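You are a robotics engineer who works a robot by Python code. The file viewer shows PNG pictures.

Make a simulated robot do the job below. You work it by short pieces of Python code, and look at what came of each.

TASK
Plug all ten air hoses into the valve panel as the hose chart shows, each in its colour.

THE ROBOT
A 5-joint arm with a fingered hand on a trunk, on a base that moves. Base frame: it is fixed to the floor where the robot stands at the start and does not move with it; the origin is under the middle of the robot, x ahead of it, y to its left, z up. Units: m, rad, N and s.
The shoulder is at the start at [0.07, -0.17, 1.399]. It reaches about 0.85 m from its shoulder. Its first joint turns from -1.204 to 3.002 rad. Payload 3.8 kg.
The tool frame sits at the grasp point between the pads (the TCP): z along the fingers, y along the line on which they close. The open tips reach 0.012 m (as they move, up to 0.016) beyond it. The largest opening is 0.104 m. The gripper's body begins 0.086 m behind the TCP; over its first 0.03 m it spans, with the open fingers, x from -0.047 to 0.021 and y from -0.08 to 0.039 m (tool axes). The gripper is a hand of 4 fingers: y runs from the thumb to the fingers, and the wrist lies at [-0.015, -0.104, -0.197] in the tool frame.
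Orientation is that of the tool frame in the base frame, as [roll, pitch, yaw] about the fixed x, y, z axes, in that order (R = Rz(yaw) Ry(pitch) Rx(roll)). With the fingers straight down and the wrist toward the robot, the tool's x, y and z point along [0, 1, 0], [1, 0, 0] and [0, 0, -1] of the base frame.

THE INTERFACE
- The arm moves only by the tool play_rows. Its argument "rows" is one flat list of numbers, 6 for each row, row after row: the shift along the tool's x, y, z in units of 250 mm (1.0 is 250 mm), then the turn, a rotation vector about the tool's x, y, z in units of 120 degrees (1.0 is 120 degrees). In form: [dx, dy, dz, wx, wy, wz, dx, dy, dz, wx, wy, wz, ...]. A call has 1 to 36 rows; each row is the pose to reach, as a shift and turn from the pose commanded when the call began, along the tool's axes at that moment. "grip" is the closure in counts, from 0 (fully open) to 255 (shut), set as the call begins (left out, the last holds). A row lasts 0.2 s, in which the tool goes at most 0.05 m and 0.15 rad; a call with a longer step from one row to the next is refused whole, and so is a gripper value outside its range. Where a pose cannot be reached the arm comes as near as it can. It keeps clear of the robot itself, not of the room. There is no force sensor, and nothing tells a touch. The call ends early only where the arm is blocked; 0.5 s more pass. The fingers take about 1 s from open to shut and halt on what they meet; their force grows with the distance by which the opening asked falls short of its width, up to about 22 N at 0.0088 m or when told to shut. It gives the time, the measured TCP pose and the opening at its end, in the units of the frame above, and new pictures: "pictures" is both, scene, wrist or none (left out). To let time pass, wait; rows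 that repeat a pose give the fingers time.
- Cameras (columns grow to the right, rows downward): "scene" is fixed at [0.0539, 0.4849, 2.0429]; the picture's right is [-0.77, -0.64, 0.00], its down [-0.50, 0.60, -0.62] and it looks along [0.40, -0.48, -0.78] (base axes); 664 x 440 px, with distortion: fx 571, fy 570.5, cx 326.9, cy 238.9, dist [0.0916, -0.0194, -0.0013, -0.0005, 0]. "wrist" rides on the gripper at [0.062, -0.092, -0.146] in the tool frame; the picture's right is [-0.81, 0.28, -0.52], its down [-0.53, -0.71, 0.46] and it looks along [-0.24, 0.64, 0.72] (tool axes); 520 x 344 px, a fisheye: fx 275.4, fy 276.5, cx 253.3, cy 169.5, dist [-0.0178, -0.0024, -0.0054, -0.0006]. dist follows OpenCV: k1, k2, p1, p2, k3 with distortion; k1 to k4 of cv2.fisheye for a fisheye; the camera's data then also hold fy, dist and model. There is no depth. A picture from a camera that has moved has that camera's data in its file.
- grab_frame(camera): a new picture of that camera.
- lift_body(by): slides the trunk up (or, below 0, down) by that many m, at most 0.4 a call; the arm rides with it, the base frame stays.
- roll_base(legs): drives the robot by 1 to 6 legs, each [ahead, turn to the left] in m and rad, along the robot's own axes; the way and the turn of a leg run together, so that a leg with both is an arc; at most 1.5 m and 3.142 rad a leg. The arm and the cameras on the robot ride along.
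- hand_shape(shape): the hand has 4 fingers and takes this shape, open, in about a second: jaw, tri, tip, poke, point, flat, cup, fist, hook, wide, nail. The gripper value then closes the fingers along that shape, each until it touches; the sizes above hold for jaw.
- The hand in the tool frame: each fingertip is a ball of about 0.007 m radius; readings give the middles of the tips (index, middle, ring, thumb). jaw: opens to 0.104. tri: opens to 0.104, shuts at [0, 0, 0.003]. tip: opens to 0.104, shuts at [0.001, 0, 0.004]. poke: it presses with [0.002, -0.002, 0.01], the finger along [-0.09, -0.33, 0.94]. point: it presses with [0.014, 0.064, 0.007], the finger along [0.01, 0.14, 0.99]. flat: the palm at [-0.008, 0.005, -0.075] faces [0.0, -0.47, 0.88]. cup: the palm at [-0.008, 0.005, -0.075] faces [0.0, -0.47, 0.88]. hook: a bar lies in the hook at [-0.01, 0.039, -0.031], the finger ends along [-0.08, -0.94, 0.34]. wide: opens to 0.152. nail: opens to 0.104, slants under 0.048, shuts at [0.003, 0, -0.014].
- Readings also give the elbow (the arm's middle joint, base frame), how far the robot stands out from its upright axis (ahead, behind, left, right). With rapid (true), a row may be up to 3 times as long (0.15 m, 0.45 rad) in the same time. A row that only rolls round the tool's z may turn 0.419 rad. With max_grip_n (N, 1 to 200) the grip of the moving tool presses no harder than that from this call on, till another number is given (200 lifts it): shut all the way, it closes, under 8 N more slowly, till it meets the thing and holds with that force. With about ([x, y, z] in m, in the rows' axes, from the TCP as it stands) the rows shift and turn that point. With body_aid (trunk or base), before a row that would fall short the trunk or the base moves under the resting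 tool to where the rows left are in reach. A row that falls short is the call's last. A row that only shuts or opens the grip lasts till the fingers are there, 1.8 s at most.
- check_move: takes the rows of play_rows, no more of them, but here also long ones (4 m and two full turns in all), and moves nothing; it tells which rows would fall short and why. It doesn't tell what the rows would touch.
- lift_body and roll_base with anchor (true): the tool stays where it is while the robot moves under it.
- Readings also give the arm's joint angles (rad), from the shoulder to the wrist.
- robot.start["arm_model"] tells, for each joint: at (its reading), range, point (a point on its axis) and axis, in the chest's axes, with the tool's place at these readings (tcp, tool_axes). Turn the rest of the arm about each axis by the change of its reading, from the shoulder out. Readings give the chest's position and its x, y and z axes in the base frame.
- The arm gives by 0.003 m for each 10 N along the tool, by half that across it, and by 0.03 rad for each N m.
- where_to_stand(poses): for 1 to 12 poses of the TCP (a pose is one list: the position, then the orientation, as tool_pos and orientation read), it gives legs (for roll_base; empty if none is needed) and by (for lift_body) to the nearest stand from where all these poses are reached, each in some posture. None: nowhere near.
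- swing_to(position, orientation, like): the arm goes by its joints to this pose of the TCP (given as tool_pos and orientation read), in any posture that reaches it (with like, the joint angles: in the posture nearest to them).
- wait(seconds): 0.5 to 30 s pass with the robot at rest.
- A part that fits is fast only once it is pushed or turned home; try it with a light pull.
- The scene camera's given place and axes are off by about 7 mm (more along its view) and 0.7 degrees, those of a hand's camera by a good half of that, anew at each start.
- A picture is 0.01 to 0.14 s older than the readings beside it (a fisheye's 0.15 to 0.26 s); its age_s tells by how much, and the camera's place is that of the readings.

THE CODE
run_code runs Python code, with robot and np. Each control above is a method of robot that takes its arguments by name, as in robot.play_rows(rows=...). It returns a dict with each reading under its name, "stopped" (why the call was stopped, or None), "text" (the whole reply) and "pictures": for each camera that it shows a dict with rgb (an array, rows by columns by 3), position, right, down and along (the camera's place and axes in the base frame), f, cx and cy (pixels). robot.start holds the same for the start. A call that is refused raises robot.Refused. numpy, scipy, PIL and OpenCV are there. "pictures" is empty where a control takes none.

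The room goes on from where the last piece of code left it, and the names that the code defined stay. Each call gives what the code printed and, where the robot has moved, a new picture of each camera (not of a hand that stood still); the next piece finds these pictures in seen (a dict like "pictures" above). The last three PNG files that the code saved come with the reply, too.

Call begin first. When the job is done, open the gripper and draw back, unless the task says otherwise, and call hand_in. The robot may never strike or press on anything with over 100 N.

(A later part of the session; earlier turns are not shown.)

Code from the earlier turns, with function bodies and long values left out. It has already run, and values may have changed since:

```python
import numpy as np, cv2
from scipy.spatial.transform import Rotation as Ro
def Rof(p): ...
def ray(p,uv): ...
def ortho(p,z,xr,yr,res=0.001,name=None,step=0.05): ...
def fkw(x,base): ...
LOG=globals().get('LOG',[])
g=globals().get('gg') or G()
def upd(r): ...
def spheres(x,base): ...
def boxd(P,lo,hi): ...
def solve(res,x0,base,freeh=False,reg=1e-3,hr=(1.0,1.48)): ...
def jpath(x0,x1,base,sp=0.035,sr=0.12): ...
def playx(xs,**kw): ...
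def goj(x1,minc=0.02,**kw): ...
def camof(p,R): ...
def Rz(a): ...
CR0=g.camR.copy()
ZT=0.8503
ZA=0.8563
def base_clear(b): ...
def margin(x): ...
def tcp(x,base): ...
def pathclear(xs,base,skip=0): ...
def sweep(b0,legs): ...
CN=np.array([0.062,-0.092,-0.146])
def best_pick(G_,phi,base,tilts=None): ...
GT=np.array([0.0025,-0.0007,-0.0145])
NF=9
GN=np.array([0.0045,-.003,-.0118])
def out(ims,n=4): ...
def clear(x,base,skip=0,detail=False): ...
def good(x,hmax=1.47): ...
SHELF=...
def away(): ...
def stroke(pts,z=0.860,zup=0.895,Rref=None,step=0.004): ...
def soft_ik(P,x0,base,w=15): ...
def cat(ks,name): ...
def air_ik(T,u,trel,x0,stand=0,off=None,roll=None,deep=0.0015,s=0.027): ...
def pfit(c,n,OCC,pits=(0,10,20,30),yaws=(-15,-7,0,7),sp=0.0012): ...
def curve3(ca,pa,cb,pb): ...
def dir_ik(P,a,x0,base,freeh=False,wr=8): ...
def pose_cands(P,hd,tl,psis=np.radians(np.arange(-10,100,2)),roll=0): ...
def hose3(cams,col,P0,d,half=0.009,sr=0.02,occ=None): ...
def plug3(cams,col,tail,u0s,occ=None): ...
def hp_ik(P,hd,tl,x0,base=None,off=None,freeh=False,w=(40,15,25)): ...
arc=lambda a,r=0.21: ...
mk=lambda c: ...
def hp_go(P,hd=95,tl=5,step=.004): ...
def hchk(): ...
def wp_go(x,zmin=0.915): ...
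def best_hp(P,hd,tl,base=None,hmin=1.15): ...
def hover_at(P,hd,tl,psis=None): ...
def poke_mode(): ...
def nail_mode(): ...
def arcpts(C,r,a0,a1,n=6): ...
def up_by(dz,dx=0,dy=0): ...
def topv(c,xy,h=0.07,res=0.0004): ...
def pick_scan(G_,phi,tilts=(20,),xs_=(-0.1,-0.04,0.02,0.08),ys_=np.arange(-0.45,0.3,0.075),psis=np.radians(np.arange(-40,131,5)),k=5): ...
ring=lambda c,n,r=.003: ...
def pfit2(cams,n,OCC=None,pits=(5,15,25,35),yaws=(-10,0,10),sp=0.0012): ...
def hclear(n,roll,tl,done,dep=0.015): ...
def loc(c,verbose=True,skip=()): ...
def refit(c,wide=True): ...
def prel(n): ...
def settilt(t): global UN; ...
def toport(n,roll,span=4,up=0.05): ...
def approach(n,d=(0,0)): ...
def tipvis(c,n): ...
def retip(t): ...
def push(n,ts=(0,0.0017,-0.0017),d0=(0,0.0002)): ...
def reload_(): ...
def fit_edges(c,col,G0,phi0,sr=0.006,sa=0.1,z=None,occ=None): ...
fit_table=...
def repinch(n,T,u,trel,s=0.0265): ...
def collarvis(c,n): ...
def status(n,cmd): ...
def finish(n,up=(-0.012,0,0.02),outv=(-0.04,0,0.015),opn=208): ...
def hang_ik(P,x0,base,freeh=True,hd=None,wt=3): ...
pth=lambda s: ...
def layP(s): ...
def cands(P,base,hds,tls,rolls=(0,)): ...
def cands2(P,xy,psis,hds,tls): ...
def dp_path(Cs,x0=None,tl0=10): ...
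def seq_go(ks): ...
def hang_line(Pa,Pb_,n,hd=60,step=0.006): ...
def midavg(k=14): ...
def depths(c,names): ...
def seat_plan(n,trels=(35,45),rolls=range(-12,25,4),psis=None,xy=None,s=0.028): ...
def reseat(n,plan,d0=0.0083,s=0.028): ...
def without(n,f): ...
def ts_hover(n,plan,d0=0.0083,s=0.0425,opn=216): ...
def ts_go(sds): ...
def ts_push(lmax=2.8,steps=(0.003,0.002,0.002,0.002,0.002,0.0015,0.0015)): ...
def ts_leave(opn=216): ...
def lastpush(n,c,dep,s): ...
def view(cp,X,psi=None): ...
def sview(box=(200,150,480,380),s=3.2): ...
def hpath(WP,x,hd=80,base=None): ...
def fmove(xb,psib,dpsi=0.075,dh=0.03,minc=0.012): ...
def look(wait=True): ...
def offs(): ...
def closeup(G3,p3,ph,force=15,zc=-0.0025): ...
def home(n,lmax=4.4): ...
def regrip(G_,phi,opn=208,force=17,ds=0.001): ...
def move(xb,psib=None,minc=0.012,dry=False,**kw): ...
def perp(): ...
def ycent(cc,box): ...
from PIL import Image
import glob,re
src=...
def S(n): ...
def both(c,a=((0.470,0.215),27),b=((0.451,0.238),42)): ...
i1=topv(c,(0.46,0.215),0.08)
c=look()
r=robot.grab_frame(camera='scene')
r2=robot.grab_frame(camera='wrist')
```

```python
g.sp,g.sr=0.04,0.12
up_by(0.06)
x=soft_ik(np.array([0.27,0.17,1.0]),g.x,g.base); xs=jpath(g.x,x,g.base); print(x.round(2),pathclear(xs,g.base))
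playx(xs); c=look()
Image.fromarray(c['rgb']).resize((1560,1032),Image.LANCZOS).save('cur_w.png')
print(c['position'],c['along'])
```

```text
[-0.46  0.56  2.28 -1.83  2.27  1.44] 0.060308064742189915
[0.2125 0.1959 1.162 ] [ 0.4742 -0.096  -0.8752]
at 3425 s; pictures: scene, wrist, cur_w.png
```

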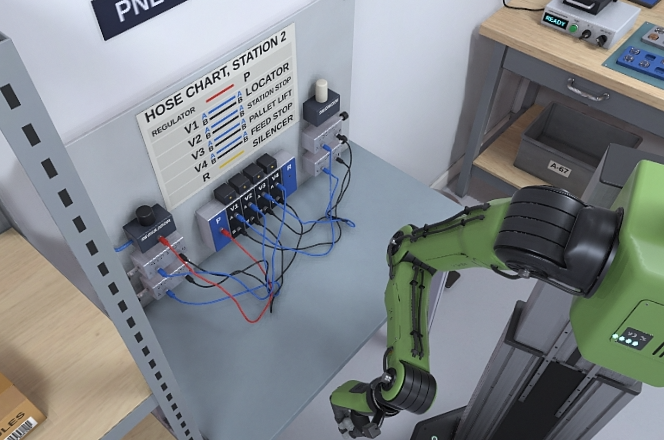

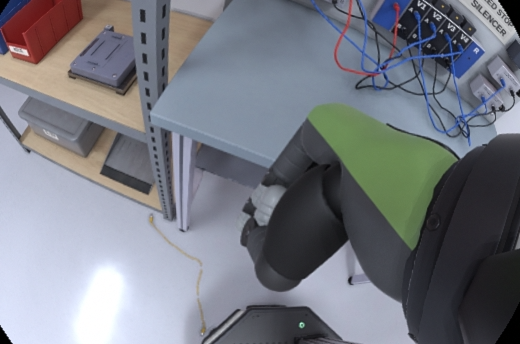

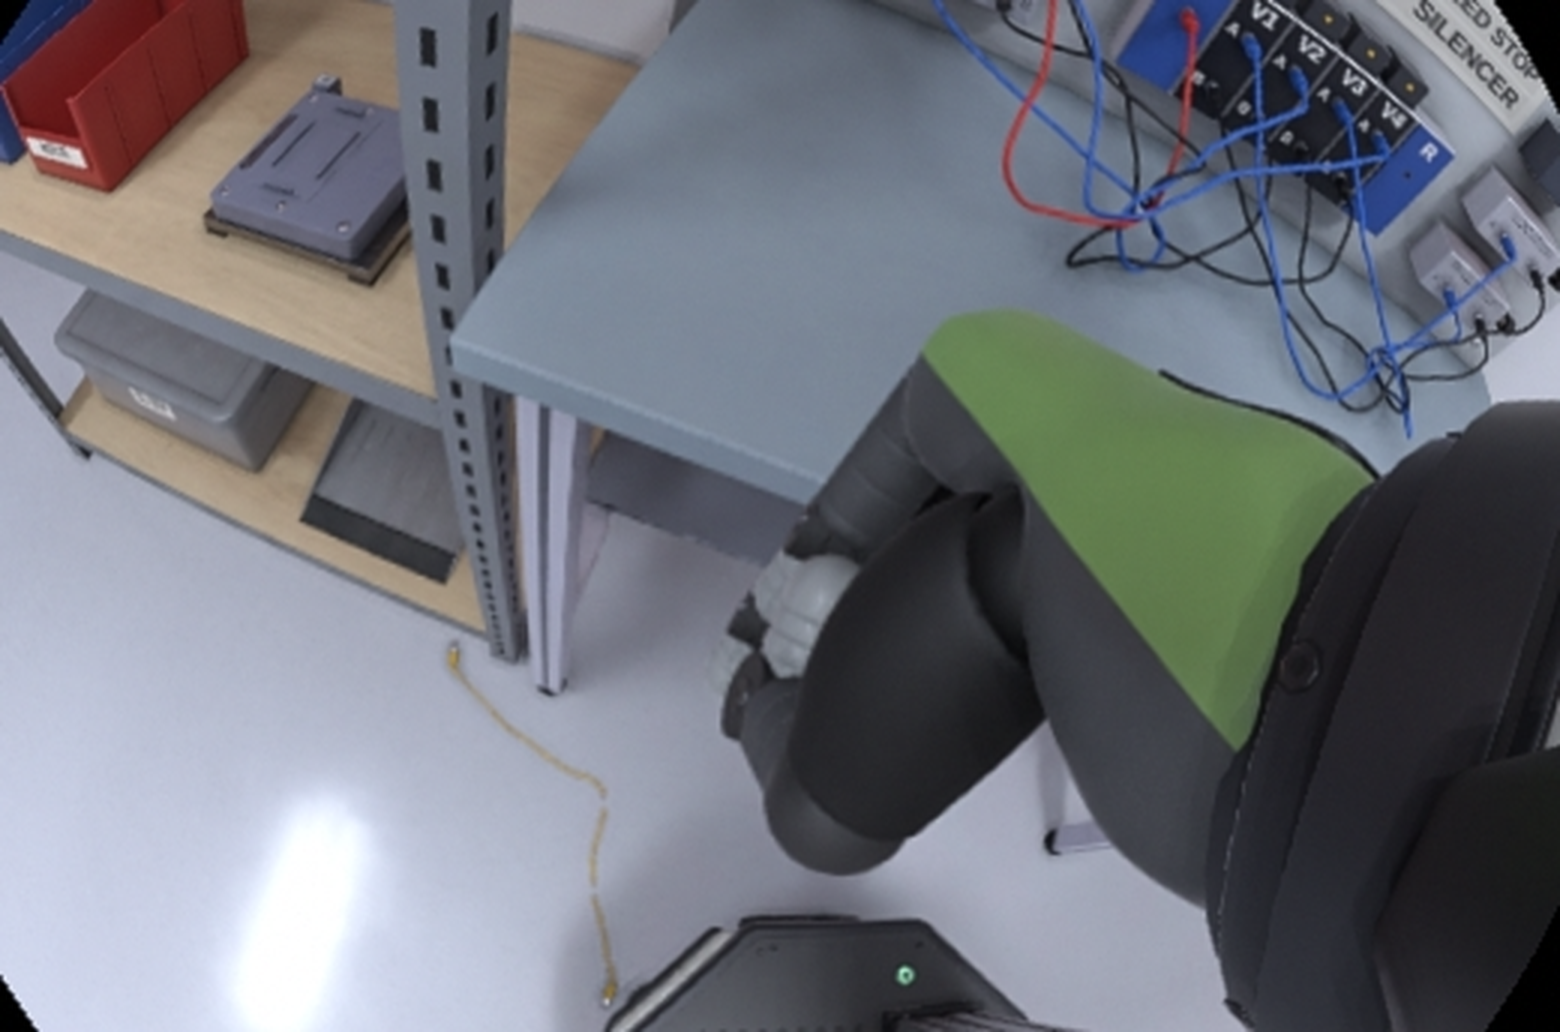

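```python
def bp(c,uv,z=0.005):
    r=ray(c,np.array([uv],float))[0]; return c['position']+r*(z-c['position'][2])/r[2]
for nm,uv in dict(A=(454,657),h1=(480,700),h2=(540,752),h3=(600,785),h4=(594,880),B=(609,992),leg=(549,690),shelf=(508,658),shelf2=(85,455),leg2=(1050,845)).items():
    print(nm,bp(c,((uv[0]+.5)/3-.5,(uv[1]+.5)/3-.5)).round(3))
S('_clear0'); 
ms=list(re.finditer(r'^def clear\(.*?(?=^\S)',src+'\nX',flags=re.S|re.M)); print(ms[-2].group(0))
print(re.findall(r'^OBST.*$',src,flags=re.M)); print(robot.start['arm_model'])
```

```text
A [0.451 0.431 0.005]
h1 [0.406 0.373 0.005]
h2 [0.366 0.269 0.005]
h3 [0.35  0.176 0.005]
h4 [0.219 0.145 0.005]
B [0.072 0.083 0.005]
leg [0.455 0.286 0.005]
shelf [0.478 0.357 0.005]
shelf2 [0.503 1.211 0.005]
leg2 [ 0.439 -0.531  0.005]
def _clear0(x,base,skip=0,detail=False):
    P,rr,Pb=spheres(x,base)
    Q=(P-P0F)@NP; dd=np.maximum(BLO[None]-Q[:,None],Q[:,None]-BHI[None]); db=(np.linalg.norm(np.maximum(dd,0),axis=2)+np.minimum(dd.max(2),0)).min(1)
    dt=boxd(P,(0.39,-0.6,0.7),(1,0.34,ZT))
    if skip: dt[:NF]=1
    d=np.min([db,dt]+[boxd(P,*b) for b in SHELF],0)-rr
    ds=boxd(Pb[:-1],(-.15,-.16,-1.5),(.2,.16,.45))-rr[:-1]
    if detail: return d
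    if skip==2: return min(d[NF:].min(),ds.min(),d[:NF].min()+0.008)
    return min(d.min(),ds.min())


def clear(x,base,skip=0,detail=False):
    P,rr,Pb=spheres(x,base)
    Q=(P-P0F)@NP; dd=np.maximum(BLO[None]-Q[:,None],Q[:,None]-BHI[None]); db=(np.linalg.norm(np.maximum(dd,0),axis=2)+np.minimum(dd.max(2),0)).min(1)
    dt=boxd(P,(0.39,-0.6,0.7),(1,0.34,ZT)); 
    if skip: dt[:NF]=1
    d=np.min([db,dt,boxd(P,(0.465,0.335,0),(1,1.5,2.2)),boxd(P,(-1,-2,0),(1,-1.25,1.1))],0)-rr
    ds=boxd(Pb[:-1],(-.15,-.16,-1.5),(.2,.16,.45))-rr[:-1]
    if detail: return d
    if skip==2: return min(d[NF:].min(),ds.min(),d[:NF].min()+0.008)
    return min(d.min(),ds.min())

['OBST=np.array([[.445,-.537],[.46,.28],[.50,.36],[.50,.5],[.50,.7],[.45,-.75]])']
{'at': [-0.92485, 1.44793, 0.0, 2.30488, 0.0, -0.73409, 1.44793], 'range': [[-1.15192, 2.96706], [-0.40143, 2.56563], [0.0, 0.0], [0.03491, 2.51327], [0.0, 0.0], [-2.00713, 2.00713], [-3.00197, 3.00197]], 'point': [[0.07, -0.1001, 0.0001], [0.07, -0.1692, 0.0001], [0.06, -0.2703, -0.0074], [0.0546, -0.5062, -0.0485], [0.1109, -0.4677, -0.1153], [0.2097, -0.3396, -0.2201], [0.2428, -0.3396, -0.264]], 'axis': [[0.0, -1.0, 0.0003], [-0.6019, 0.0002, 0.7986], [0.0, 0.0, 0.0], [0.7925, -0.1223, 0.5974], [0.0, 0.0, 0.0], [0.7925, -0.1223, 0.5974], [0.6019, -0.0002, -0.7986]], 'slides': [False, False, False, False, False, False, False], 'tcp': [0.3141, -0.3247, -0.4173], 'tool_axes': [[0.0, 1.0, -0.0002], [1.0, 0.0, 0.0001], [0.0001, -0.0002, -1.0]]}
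at 3425 s; pictures: none, as the robot has not moved
```

```python
for n in ['fk','fkw','q7','solve','ik_all','good','margin','playx','jpath','goj','fine','turn','goto_stand','sweep','upd','_look0','Rgrasp','pick_pose','sidehover','soft_ik','posik','pathclear','edge_table','held_on_table','hand_fit','prior']: S(n)
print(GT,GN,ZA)
```

```text
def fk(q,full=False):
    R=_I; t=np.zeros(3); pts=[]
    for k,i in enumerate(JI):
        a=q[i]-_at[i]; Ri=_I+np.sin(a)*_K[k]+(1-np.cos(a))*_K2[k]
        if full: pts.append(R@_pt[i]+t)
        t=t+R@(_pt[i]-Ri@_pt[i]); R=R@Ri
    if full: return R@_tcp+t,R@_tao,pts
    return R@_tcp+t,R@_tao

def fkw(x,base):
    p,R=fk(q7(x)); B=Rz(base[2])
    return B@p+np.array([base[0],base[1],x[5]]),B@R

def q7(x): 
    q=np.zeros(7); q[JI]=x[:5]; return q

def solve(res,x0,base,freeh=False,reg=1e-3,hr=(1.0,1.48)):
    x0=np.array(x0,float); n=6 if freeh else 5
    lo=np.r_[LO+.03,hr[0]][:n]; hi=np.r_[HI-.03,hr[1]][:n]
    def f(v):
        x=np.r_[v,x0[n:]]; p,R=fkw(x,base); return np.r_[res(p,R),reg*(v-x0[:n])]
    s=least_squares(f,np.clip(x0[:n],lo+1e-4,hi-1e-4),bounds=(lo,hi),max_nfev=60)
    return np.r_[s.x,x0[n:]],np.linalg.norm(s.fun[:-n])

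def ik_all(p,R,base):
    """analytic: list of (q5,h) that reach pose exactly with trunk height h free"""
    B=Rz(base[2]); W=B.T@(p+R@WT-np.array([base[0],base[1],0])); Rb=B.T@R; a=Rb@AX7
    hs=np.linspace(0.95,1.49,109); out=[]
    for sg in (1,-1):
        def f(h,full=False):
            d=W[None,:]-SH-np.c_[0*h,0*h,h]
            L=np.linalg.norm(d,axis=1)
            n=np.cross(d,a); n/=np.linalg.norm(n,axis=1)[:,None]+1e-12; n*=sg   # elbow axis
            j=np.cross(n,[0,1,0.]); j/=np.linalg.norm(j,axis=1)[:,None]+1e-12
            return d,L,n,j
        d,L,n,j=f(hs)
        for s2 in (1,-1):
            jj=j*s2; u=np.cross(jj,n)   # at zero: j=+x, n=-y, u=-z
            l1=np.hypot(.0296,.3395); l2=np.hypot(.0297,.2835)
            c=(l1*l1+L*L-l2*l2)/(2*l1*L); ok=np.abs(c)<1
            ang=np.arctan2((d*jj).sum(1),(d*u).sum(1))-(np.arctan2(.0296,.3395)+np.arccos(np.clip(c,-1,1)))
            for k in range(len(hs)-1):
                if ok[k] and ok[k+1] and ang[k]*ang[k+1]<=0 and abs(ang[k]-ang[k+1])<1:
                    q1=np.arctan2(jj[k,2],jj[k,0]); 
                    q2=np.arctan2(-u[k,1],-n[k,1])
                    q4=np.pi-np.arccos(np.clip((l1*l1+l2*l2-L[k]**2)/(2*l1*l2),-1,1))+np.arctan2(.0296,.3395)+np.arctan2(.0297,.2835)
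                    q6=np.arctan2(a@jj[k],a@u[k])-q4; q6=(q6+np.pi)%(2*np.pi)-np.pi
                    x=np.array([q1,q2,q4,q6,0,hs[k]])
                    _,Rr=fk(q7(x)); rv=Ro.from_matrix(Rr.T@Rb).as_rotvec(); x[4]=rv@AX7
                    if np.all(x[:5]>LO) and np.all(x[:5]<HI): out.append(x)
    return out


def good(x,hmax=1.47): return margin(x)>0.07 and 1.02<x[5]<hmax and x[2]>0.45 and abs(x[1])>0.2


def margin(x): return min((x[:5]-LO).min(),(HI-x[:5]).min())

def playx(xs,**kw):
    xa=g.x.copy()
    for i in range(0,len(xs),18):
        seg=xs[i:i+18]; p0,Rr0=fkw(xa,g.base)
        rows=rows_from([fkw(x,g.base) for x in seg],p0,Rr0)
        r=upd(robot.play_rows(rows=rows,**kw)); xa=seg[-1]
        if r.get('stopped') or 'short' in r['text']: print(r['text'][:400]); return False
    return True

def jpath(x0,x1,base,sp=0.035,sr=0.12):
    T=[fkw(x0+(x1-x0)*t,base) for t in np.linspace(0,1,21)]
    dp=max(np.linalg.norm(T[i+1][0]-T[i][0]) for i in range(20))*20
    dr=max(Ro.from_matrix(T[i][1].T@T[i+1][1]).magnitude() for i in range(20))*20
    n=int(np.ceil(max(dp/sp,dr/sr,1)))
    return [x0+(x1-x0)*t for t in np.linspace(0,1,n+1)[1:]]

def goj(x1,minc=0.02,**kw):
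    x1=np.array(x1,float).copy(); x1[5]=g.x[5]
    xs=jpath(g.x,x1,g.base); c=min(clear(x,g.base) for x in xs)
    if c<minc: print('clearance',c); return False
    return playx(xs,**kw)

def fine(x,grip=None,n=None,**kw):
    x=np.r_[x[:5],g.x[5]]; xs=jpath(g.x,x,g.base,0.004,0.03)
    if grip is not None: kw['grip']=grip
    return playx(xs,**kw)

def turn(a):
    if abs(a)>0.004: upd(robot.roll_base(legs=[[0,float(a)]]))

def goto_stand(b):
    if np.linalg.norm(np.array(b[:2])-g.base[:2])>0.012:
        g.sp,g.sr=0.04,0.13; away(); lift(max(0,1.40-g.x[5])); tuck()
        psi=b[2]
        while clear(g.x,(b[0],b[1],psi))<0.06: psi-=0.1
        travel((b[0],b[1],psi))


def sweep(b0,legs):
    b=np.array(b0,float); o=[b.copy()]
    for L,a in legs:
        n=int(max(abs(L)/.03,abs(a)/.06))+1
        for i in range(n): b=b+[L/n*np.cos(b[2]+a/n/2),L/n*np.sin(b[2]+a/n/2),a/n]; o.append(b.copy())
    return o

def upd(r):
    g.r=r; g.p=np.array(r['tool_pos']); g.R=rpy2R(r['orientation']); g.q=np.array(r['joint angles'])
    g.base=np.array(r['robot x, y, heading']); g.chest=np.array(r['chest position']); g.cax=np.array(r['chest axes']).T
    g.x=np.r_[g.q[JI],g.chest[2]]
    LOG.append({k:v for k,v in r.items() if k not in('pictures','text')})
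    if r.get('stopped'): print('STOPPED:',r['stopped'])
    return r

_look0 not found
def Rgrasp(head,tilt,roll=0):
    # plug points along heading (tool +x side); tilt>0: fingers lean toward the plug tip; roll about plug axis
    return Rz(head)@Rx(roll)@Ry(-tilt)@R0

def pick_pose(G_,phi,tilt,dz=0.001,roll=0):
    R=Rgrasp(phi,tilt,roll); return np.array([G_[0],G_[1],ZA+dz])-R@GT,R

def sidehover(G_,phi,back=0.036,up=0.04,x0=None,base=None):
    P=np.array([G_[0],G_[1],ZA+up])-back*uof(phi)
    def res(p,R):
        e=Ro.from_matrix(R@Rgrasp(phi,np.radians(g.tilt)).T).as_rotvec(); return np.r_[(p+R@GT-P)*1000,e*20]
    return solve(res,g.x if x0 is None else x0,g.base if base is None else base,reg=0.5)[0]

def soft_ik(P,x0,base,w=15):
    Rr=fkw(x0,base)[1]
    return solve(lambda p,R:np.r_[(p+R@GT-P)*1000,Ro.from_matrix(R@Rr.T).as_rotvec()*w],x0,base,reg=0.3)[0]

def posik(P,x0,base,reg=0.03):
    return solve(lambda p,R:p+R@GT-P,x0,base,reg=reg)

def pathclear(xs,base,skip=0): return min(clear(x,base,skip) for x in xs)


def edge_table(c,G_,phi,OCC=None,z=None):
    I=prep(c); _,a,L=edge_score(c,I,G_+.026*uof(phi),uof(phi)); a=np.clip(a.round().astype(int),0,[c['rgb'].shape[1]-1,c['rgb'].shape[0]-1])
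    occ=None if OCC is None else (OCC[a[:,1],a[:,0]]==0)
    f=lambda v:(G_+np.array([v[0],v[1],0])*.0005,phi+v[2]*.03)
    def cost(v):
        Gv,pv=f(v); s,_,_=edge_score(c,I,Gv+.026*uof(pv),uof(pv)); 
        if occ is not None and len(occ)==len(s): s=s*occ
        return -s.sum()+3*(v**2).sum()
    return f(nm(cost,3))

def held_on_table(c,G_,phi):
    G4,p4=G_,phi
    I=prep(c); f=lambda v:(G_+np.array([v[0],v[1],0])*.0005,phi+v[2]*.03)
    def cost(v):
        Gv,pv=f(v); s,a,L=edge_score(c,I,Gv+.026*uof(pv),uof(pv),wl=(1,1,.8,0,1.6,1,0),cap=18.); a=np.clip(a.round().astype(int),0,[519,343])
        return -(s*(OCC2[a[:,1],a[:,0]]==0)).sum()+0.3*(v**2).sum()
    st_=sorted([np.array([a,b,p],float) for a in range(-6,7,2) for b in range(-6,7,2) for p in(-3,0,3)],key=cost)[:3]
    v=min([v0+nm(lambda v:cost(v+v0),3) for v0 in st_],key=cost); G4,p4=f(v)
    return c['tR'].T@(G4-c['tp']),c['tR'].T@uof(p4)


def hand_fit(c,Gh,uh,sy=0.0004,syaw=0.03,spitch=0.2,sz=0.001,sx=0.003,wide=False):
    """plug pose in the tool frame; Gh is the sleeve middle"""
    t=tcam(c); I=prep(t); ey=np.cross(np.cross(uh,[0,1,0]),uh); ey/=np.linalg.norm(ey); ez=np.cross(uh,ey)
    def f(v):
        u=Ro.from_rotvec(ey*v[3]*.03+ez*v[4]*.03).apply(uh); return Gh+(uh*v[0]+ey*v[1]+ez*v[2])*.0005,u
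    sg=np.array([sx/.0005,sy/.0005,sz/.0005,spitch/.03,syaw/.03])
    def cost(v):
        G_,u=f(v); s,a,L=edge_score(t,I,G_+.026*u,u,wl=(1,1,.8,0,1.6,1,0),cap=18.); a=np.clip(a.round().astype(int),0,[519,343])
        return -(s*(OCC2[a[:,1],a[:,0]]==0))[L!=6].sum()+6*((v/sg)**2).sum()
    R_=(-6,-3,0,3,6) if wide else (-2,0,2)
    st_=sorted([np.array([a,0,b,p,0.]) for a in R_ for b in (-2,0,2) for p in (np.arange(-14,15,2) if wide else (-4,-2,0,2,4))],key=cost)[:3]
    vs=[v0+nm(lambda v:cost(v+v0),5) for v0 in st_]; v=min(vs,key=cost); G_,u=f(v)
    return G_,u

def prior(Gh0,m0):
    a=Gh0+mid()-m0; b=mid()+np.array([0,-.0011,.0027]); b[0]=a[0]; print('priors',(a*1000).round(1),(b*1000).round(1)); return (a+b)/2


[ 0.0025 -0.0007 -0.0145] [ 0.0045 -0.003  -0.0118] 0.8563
at 3425 s; pictures: none, as the robot has not moved
```

```python
ms=list(re.finditer(r'^def look\(.*?(?=^\S)',src+'\nX',flags=re.S|re.M)); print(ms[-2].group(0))
for n in ['wcam','travel','ortho','ray']: S(n)
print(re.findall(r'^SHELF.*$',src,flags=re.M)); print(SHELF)
# trunk and base speeds from the log
L=LOG; o=[]
for a,b in zip(L[:-1],L[1:]):
    try:
        dh=b['chest position'][2]-a['chest position'][2]
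        if abs(dh)>0.1: o.append((round(dh,2),round(b['clock']-a['clock'],1)))
    except: pass
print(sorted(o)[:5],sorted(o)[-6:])
o=[]
for a,b in zip(L[:-1],L[1:]):
    try:
        d=np.array(b['robot x, y, heading'])-a['robot x, y, heading']
        if np.abs(d).max()>0.3: o.append((round(float(np.hypot(*d[:2])),2),round(float(d[2]),2),round(b['clock']-a['clock'],1)))
    except: pass
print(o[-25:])
```

```text
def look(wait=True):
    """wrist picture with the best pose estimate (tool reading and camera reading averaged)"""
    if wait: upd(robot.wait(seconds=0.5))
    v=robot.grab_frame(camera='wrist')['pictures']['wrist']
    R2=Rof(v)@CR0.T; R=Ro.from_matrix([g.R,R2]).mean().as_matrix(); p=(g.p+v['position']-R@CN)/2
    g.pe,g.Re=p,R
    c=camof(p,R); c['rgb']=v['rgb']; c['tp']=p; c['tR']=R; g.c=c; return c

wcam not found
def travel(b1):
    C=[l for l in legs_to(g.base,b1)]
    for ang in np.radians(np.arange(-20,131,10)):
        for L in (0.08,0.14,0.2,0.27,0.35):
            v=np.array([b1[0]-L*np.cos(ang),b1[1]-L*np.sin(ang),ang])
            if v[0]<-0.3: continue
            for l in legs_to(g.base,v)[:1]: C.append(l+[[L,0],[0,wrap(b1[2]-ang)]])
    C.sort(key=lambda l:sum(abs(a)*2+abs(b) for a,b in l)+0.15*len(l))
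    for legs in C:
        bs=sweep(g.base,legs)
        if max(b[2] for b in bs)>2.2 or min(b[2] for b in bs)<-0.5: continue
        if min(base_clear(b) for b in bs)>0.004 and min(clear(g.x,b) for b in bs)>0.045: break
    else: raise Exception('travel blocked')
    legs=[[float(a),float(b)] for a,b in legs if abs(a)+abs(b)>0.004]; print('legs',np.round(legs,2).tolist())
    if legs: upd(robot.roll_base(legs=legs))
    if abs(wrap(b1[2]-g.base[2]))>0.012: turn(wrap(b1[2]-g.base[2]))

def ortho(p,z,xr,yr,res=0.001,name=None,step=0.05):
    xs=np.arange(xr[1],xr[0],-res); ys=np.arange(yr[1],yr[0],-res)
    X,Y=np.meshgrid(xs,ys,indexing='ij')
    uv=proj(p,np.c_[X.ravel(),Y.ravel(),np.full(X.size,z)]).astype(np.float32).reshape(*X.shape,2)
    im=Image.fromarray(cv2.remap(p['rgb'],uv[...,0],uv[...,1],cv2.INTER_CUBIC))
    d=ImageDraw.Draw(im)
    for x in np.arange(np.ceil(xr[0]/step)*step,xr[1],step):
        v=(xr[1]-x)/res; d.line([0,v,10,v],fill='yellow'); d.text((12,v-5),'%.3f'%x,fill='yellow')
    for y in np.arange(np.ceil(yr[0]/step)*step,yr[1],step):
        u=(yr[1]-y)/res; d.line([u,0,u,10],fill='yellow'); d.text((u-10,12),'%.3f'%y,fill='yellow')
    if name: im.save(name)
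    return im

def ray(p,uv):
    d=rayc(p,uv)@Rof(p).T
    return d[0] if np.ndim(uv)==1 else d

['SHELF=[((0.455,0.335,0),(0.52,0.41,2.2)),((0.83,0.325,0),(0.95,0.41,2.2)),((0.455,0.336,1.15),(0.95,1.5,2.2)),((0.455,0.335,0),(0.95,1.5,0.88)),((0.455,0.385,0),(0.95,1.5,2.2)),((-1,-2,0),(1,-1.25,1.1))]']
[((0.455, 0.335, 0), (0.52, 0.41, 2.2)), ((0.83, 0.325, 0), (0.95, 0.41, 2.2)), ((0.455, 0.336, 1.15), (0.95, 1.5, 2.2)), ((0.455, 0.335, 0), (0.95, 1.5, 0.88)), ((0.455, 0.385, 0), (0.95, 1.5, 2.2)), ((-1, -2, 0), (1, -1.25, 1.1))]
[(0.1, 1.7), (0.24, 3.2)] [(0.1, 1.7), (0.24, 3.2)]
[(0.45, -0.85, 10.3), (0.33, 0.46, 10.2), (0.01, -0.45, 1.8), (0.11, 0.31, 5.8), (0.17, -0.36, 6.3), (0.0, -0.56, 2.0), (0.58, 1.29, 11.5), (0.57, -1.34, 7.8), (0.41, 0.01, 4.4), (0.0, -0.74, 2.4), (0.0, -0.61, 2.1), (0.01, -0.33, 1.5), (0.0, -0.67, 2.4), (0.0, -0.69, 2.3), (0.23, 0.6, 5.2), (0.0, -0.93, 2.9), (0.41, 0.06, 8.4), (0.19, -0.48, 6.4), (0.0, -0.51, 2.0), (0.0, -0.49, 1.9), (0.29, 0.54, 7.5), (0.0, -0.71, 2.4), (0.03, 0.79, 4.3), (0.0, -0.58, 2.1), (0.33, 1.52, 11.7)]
at 3425 s; pictures: none, as the robot has not moved
```

```python
lib=r'''
CN_=np.array([0.062,-0.092,-0.146]); CA_=np.array([-0.24,0.64,0.72]); CA_/=np.linalg.norm(CA_)
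def camik(P,d,base=None,seeds=None,wp=3):
    base=g.base if base is None else base; d=np.array(d,float); d/=np.linalg.norm(d); best=None
    rng=np.random.default_rng(0)
    for s in [g.x]+[np.r_[rng.uniform([-1,0,.6,-1.8,-2.5],[1.5,1.5,2.4,1.8,2.9]),g.x[5]] for _ in range(14)]:
        x,e=solve(lambda p,R:np.r_[(p+R@CN_-P)*wp,R@CA_-d],s,base,reg=0.02)
        xs=jpath(g.x,x,base); cl=pathclear(xs,base)
        sc=e*10+np.abs(x-g.x).sum()*0.25+max(0,0.05-cl)*100+max(0,.1-margin(x))*20
        if best is None or sc<best[0]: best=(sc,x,e,cl)
    return best
def big(c,s=2): return Image.fromarray(c['rgb']).resize((int(520*s),int(344*s)),Image.LANCZOS)
'''
open('/workdir/runs/start0/lib54.py','w').write(lib); exec(lib); src+=lib
for P,d in [((0.05,0.25,1.2),(0,-0.1,-1)),((-0.05,0.25,1.3),(-0.7,0,-0.7)),((0.0,0.25,1.3),(-0.3,0.6,-0.7))]:
    sc,x,e,cl=camik(np.array(P),d); p,R=fkw(x,g.base); print(x.round(2),round(e,3),round(cl,3),(p+R@CN_).round(2),(R@CA_).round(2),p.round(2))
```

```text
[-1.12  2.54  2.19 -0.13 -2.85  1.44] 0.206 0.064 [0.11 0.24 1.24] [-0.02 -0.1  -1.  ] [0.1  0.19 1.06]
[-0.68  2.09  2.48  0.03 -2.75  1.44] 0.62 0.063 [0.13 0.21 1.37] [-0.56 -0.1  -0.82] [0.02 0.16 1.23]
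[-0.69  2.54  2.26 -0.32  2.44  1.44] 0.386 0.073 [0.1  0.22 1.34] [-0.13  0.62 -0.77] [0.1  0.31 1.19]
at 3425 s; pictures: none, as the robot has not moved
```

```python
def camnear(P,d,wp=2,base=None,x0=None):
    d=np.array(d,float); d/=np.linalg.norm(d); base=g.base if base is None else base
    x,e=solve(lambda p,R:np.r_[(p+R@CN_-P)*wp,R@CA_-d],g.x if x0 is None else x0,base,reg=0.05); p,R=fkw(x,base)
    print(x.round(2),round(pathclear(jpath(g.x,x,base),base),3),(p+R@CN_).round(2),(R@CA_).round(2),p.round(2)); return x
x=camnear(np.array([0.25,0.2,1.1]),(-0.05,-0.05,-1))
if pathclear(jpath(g.x,x,g.base),g.base)>0.03:
    goj(x); c=look(); big(c,3).save('cur_w.png')
```

```text
[-0.34  0.22  2.04 -1.6   2.97  1.44] 0.013 [0.21 0.19 1.09] [-0.01 -0.04 -1.  ] [0.18 0.2  0.91]
at 3425 s; pictures: none, as the robot has not moved
```

```python
for P,d in [((0.28,0.28,1.12),(-0.05,-0.05,-1)),((0.26,0.24,1.14),(0.05,-0.05,-1))]:
    x=camnear(np.array(P),d)
    if pathclear(jpath(g.x,x,g.base),g.base)>0.03:
        goj(x); c=look(); big(c,3).save('cur_w.png'); break
```

```text
[-0.08  0.25  1.84 -1.67  2.97  1.44] 0.023 [0.22 0.28 1.11] [ 0.03 -0.03 -1.  ] [0.19 0.29 0.93]
[-0.21  0.3   2.03 -1.76  2.97  1.44] 0.038 [0.23 0.24 1.13] [ 0.09 -0.04 -1.  ] [0.21 0.25 0.95]
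at 3428 s; pictures: scene, wrist, cur_w.png
```

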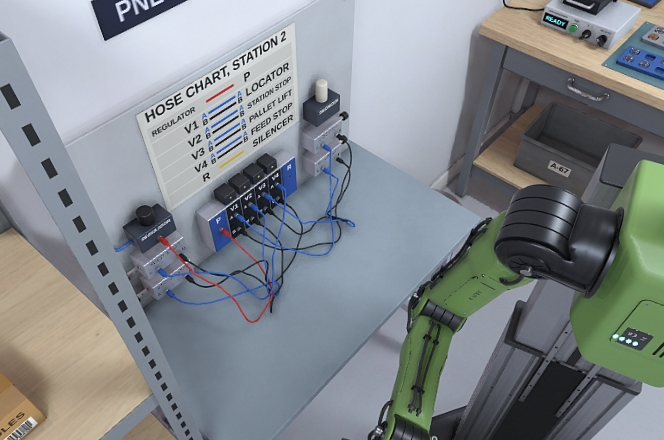

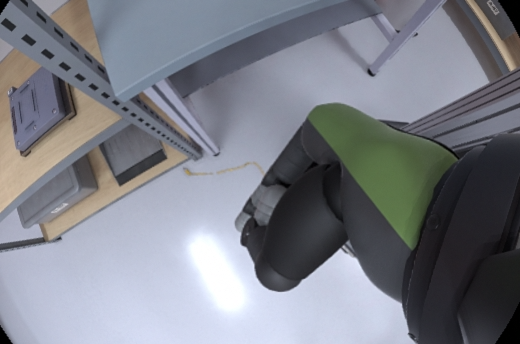

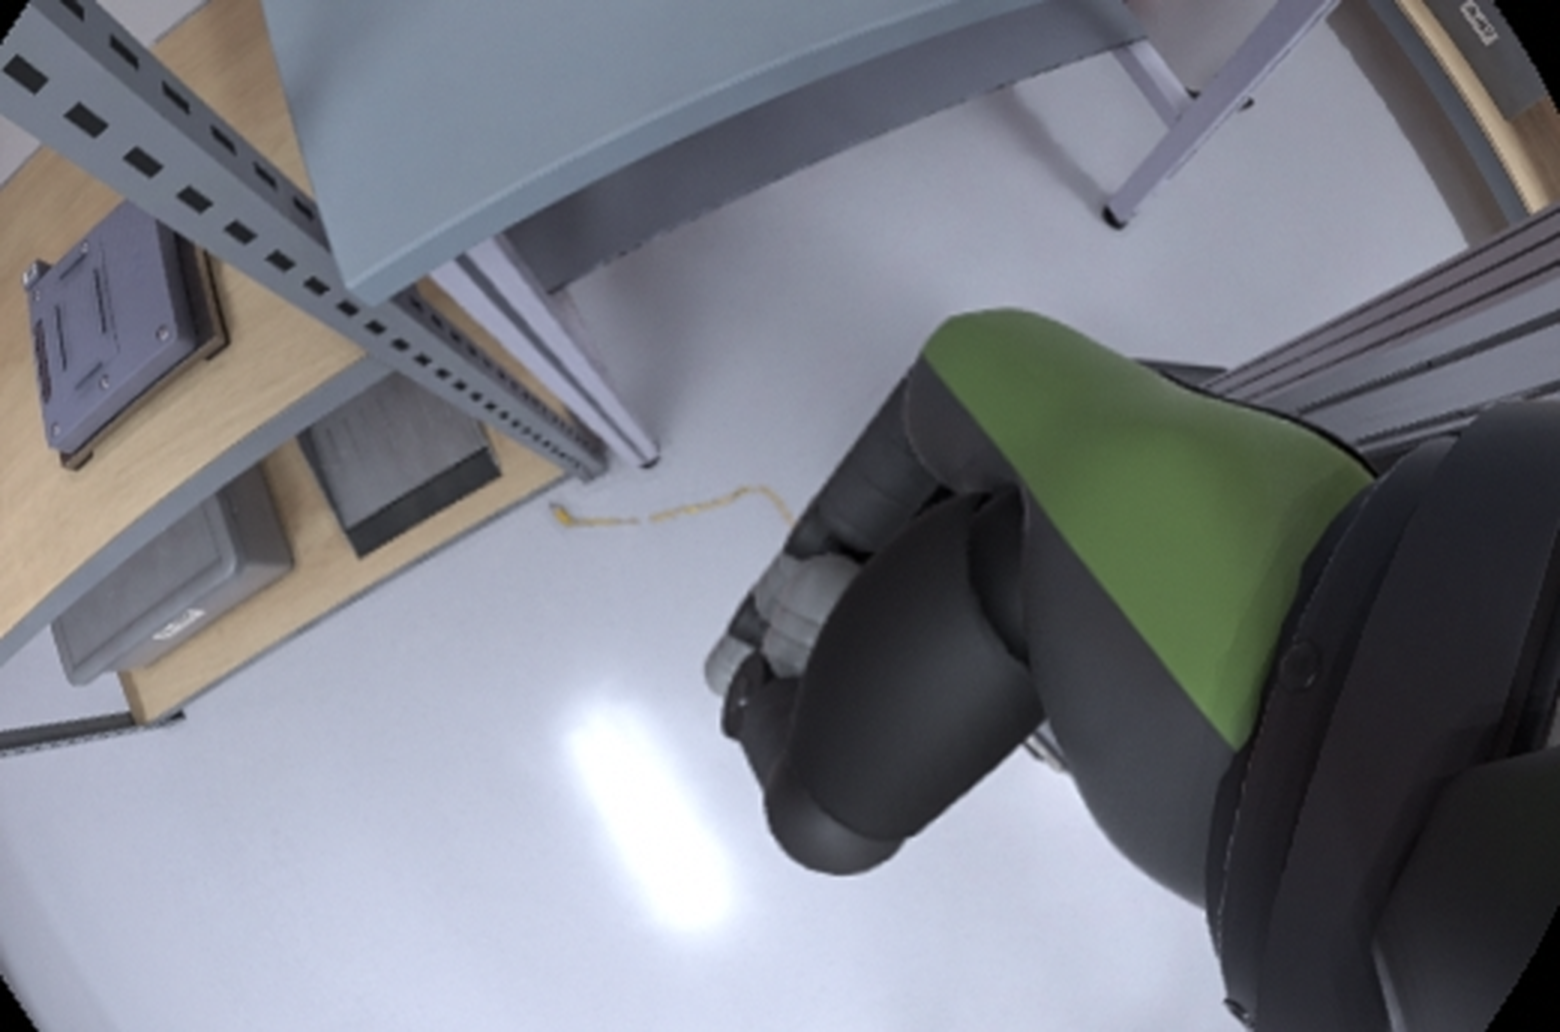

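```python
FC=[c]; ims=[]
for q in (1.4,-0.2):
    x=g.x.copy(); x[4]=q; print(pathclear(jpath(g.x,x,g.base),g.base))
    if goj(x): c=look(); FC.append(c); ims.append(big(c,2))
ims[0].save('cur_w.png'); ims[1].save('cur_w2.png')
```

```text
0.037465049275923985
0.03774945560109063
at 3435 s; pictures: scene, wrist, cur_w.png, cur_w2.png
```

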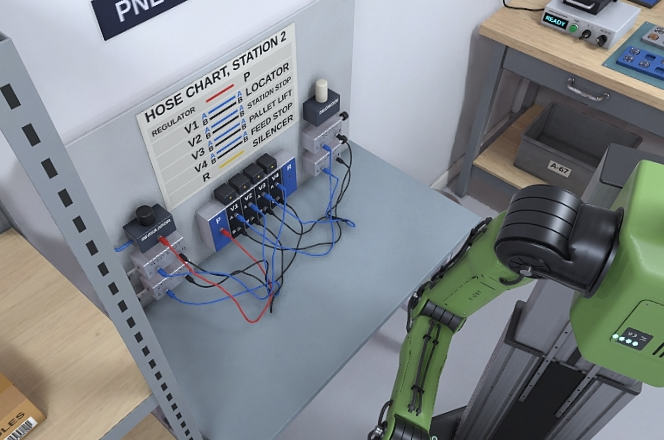

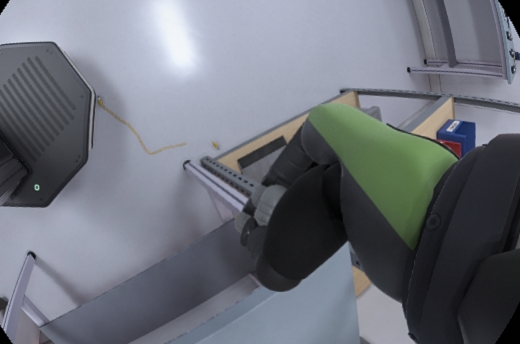

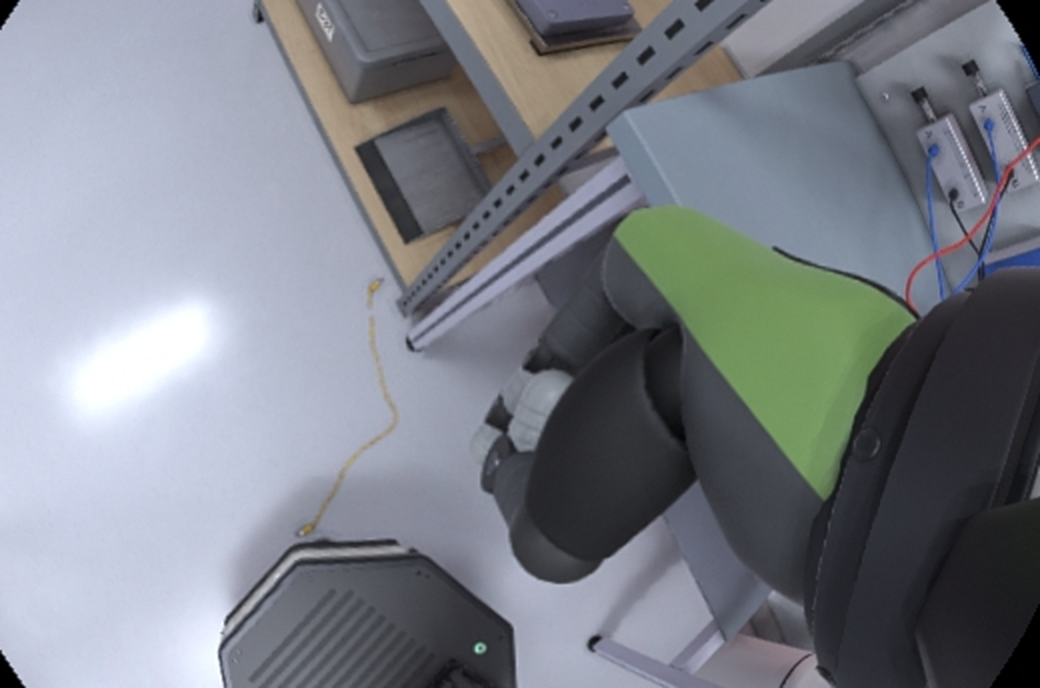

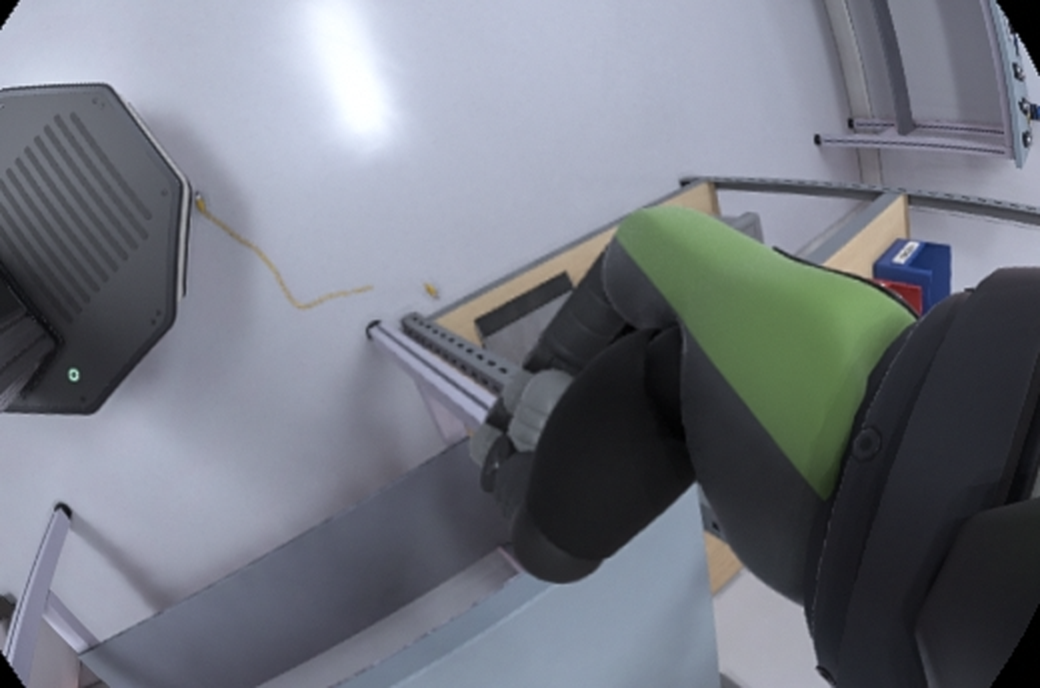

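```python
ims=[ortho(cc,0.006,(-0.6,0.6),(-0.3,0.9),0.002,step=0.1) for cc in FC[1:]]
bs=sweep(g.base,[[-0.18,0]]); print(min(base_clear(b) for b in bs),min(clear(g.x,b) for b in bs))
upd(robot.roll_base(legs=[[-0.18,0]])); print(g.base)
x=g.x.copy(); x[4]=0.8; goj(x); c=look(); FC.append(c)
ims.append(ortho(c,0.006,(-0.05,0.25),(-0.05,0.25),0.0005,step=0.05)); out(ims)
```

```text
0.03136712077024903 0.037926439027065294
[ 0.0446 -0.3614  1.827 ]
at 3440 s; pictures: scene, wrist, o247.png
```

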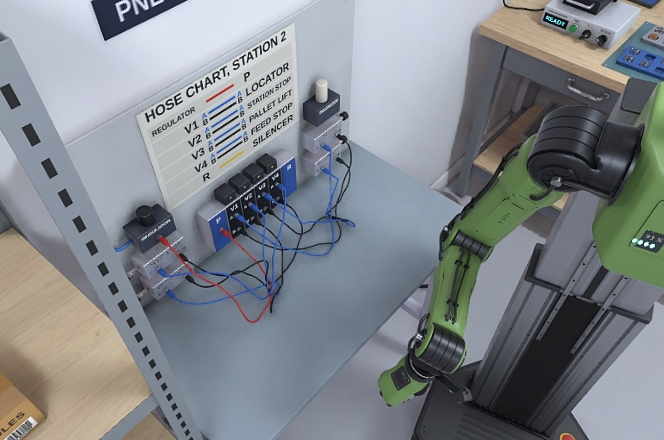

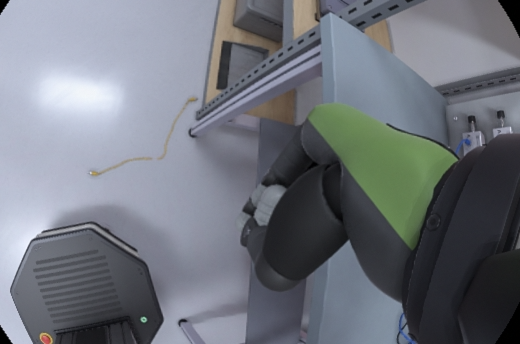

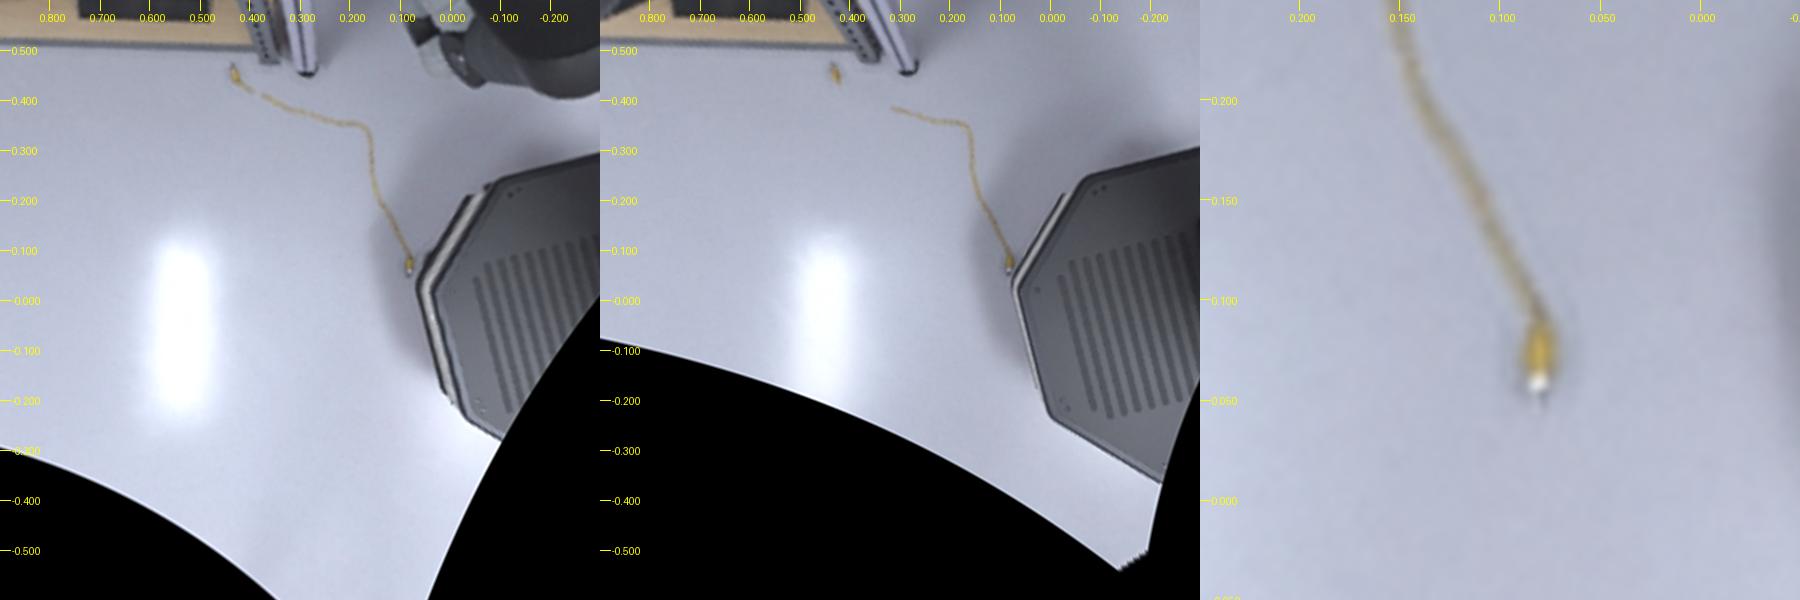

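```python
lib=r'''
g.dz=0.0
if 'upd_t' not in globals(): upd_t,clear_t,good_t=upd,clear,good
def upd(r):
    upd_t(r); g.p[2]+=g.dz; g.chest[2]+=g.dz; g.x[5]+=g.dz; return r
def look(wait=True):
    if wait: upd(robot.wait(seconds=0.5))
    v=robot.grab_frame(camera='wrist')['pictures']['wrist']
    R2=Rof(v)@CR0.T; R=Ro.from_matrix([g.R,R2]).mean().as_matrix(); p=(g.p+np.array(v['position'])+[0,0,g.dz]-R@CN)/2
    g.pe,g.Re=p,R
    c=camof(p,R); c['rgb']=v['rgb']; c['tp']=p; c['tR']=R; g.c=c; g.xseen=g.x.copy(); g.bseen=g.base.copy(); return c
def clear_f(x,base,skip=0,detail=False):
    P,rr,Pb=spheres(x,base); P=P-[0,0,g.dz]; dt=P[:,2].copy()
    if skip: dt[:NF]=1
    Q=(P-[base[0],base[1],0])@Rz(base[2])
    db=np.maximum(boxd(Q,(-.28,-.315,-1),(.28,.315,.27)),np.linalg.norm(Q[:,:2],axis=1)-0.345)
    d=np.min([dt,db,boxd(P,(0.39,-0.6,-1),(1,0.34,ZT)),boxd(P,(0.72,-0.6,0),(1,0.34,1.6))]+[boxd(P,*b) for b in SHELF],0)-rr
    ds=boxd(Pb[:-1],(-.15,-.16,-1.5),(.2,.16,.45))-rr[:-1]
    if detail: return d
    return min(d.min(),ds.min())
def floormode(on):
    global clear,good
    g.dz=0.85 if on else 0.0; clear=clear_f if on else clear_t
    good=(lambda x,hmax=1.47: good_t(x,hmax) and x[5]>1.412) if on else good_t
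    r=g.r; upd(r); LOG.pop()
'''
open('/workdir/runs/start0/lib55.py','w').write(lib); exec(lib); src+=lib
floormode(True); GB=np.array([0.074,0.080,ZA]); o=[]
for bx in (-0.2,-0.12,-0.05,0.02):
  for by in (-0.56,-0.5,-0.44):
    for psi in np.radians(np.arange(70,175,2.5)):
        b=np.array([bx,by,psi]); v=best_pick(GB,np.pi,b,(21,))
        if v and base_clear(b)>0.02: o.append((v[0],b,v[1],clear(v[1],b,4)))
o.sort(key=lambda a:a[0])
for a in o[:14]: print(round(a[0],2),a[1].round(2),a[2].round(2),round(a[3],3))
floormode(False); print(g.x.round(2),NF)
```

```text
1.6 [-0.2  -0.5   2.84] [ 2.83  2.44  0.49 -1.21 -1.39  1.42] 0.027
1.68 [-0.12 -0.56  2.97] [ 2.84  2.41  0.51 -1.14 -1.28  1.42] 0.034
2.12 [ 0.02 -0.56  2.66] [-0.55  0.85  1.11 -0.11  1.84  1.44] 0.036
2.58 [-0.2  -0.5   2.49] [-0.61  0.84  0.73  0.42  1.72  1.44] 0.034
2.84 [-0.05 -0.5   2.44] [-0.65  0.89  1.39 -0.18  1.75  1.42] 0.036
3.12 [-0.05 -0.56  2.57] [-0.64  0.94  1.13 -0.02  1.89  1.42] 0.036
3.14 [-0.2  -0.5   2.44] [-0.65  0.88  0.84  0.36  1.74  1.44] 0.037
3.18 [-0.2  -0.44  2.31] [-0.69  0.85  1.08  0.22  1.62  1.44] 0.037
4.31 [-0.2 -0.5  2.4] [-0.68  0.93  0.96  0.29  1.77  1.42] 0.036
4.69 [-0.2  -0.44  2.27] [-0.72  0.91  1.2   0.16  1.66  1.42] 0.037
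5.09 [-0.05 -0.56  2.62] [-0.58  0.87  0.98  0.07  1.84  1.44] 0.036
6.47 [-0.12 -0.56  2.62] [-0.58  0.86  0.73  0.32  1.83  1.44] 0.036
8.74 [-0.12 -0.5   2.4 ] [-0.69  0.93  1.25  0.    1.77  1.42] 0.036
25.11 [-0.12 -0.44  2.31] [-0.68  0.83  1.36 -0.06  1.6   1.44] 0.036
[-0.21  0.3   2.03 -1.75  0.8   1.44] 9
at 3440 s; pictures: none, as the robot has not moved
```

```python
res=[]
for bx,by in [(0.0,-0.5),(0.0,-0.55),(-0.05,-0.5),(-0.05,-0.55),(-0.1,-0.45),(-0.1,-0.5),(-0.15,-0.42)]:
    floormode(True); o=[]
    for t in (8,14,21):
        for psi in np.radians(np.arange(95,175,1.0)):
            b=np.array([bx,by,psi]); v=best_pick(GB,np.pi,b,(t,))
            if v: o.append((v[0],t,psi,v[1]))
    floormode(False); o.sort(key=lambda a:a[0]); print((bx,by),round(min(base_clear((bx,by,a)) for a in np.arange(0.8,2.7,.1)),3),[(round(float(a[0]),1),a[1],round(float(a[2]),2)) for a in o[:3]],o[0][3].round(2) if o else '')
    q=[]
    for hd in (-10,0,10):
        for psi in np.radians(np.arange(30,110,2.0)):
            b=np.array([bx,by,psi]); v=best_pick(np.array([0.56,-0.46,ZA]),np.radians(hd),b,(14,))
            if v: q.append((v[0],hd,psi,v[1]))
    q.sort(key=lambda a:a[0]); print('   place',[(round(float(a[0]),1),a[1],round(float(a[2]),2)) for a in q[:6]],q[0][3].round(2) if q else '')
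```

```text
(0.0, -0.5) 0.042 [(2.3, 21, 2.5), (4.0, 8, 2.55)] [-0.6   0.82  1.41 -0.27  1.71  1.42]
   place [(1.8, 0, 1.12), (1.8, 10, 1.15), (1.9, 10, 1.12), (1.9, -10, 1.08), (2.3, 0, 1.08), (2.4, 10, 1.08)] [-0.03  0.51  1.3  -1.75  2.66  1.43]
(0.0, -0.55) 0.04 [(2.1, 21, 2.6), (2.3, 21, 2.62), (2.4, 14, 2.64)] [-0.6   0.89  1.21 -0.14  1.85  1.42]
   place [(1.8, 10, 1.22), (1.8, 0, 1.19), (2.0, -10, 1.15), (2.0, 10, 1.19), (2.4, 0, 1.15), (2.5, -10, 1.12)] [-0.07  0.53  1.33 -1.7   2.62  1.43]
(-0.05, -0.5) 0.091 [(2.8, 21, 2.44), (3.3, 14, 2.48), (3.6, 21, 2.46)] [-0.65  0.89  1.39 -0.18  1.75  1.42]
   place [(2.0, 0, 1.08), (2.0, 10, 1.12), (2.0, 10, 1.08), (2.0, 10, 1.15), (2.0, 0, 1.12), (2.1, -10, 1.08)] [ 0.09  0.55  1.2  -1.73  2.56  1.4 ]
(-0.05, -0.55) 0.09 [(2.9, 14, 2.58), (3.0, 21, 2.55), (3.2, 14, 2.6)] [-0.7   0.96  1.26 -0.21  1.87  1.42]
   place [(2.0, 10, 1.15), (2.0, 0, 1.15), (2.0, 10, 1.19), (2.1, 10, 1.22), (2.1, 0, 1.19), (2.2, -10, 1.15)] [ 0.05  0.58  1.31 -1.75  2.48  1.38]
(-0.1, -0.45) 0.147 [(5.6, 14, 2.32), (9.1, 21, 2.32), (10.4, 14, 2.34)] [-0.7   0.88  1.54 -0.32  1.59  1.42]
   place [(2.3, 0, 0.98), (2.4, 10, 1.01), (2.4, 10, 1.05), (2.4, 0, 1.01), (2.4, 10, 0.98), (2.4, -10, 0.98)] [ 0.18  0.62  1.2  -1.74  2.4   1.36]
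(-0.1, -0.5) 0.141 [(3.9, 14, 2.43), (4.1, 8, 2.44), (4.7, 8, 2.46)] [-0.71  0.94  1.37 -0.22  1.73  1.42]
   place [(2.4, 10, 1.08), (2.4, 10, 1.05), (2.4, 0, 1.08), (2.4, 10, 1.12), (2.4, 0, 1.05), (2.5, -10, 1.05)] [ 0.13  0.63  1.16 -1.62  2.37  1.38]
(-0.15, -0.42) 0.201 [(5.7, 21, 2.27), (6.8, 14, 2.27), (7.9, 8, 2.25)] [-0.7   0.82  1.33  0.01  1.57  1.44]
   place [(3.6, 0, 0.94), (3.6, 10, 0.98), (3.6, 10, 0.94), (3.7, -10, 0.94), (3.8, 0, 0.98), (3.8, 10, 1.01)] [ 0.3   0.68  1.06 -1.69  2.28  1.33]
at 3440 s; pictures: none, as the robot has not moved
```

```python
g.sp,g.sr=0.04,0.13
x=g.x.copy(); x[4]=1.8; x[0]-=0.1; x[1]+=0.25; x[2]+=0.15; x[3]+=0.3; print(tcp(x,g.base).round(2),goj(x))
d=np.array([0.0,-0.55])-g.base[:2]; hd=np.arctan2(-d[1],-d[0]); legs=[[0,float(hd-g.base[2])],[-float(np.hypot(*d)),0],[0,float(2.6-hd)]]
bs=sweep(g.base,legs); bc=min(base_clear(b) for b in bs); ac=min(clear(g.x,b) for b in bs); print(legs,bc,ac)
if bc>0.01 and ac>0.035: upd(robot.roll_base(legs=legs)); print(g.base)
c=look(); big(c,2).save('cur_w.png')
```

```text
[0.26 0.1  1.02] True
[[0, -0.48841707230531184], [-0.1938017543780242, 0], [0, 1.261417072305312]] 0.032213357526963 0.08401890665321374
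[-0.001  -0.5455  2.584 ]
at 3448 s; pictures: scene, wrist, cur_w.png
```

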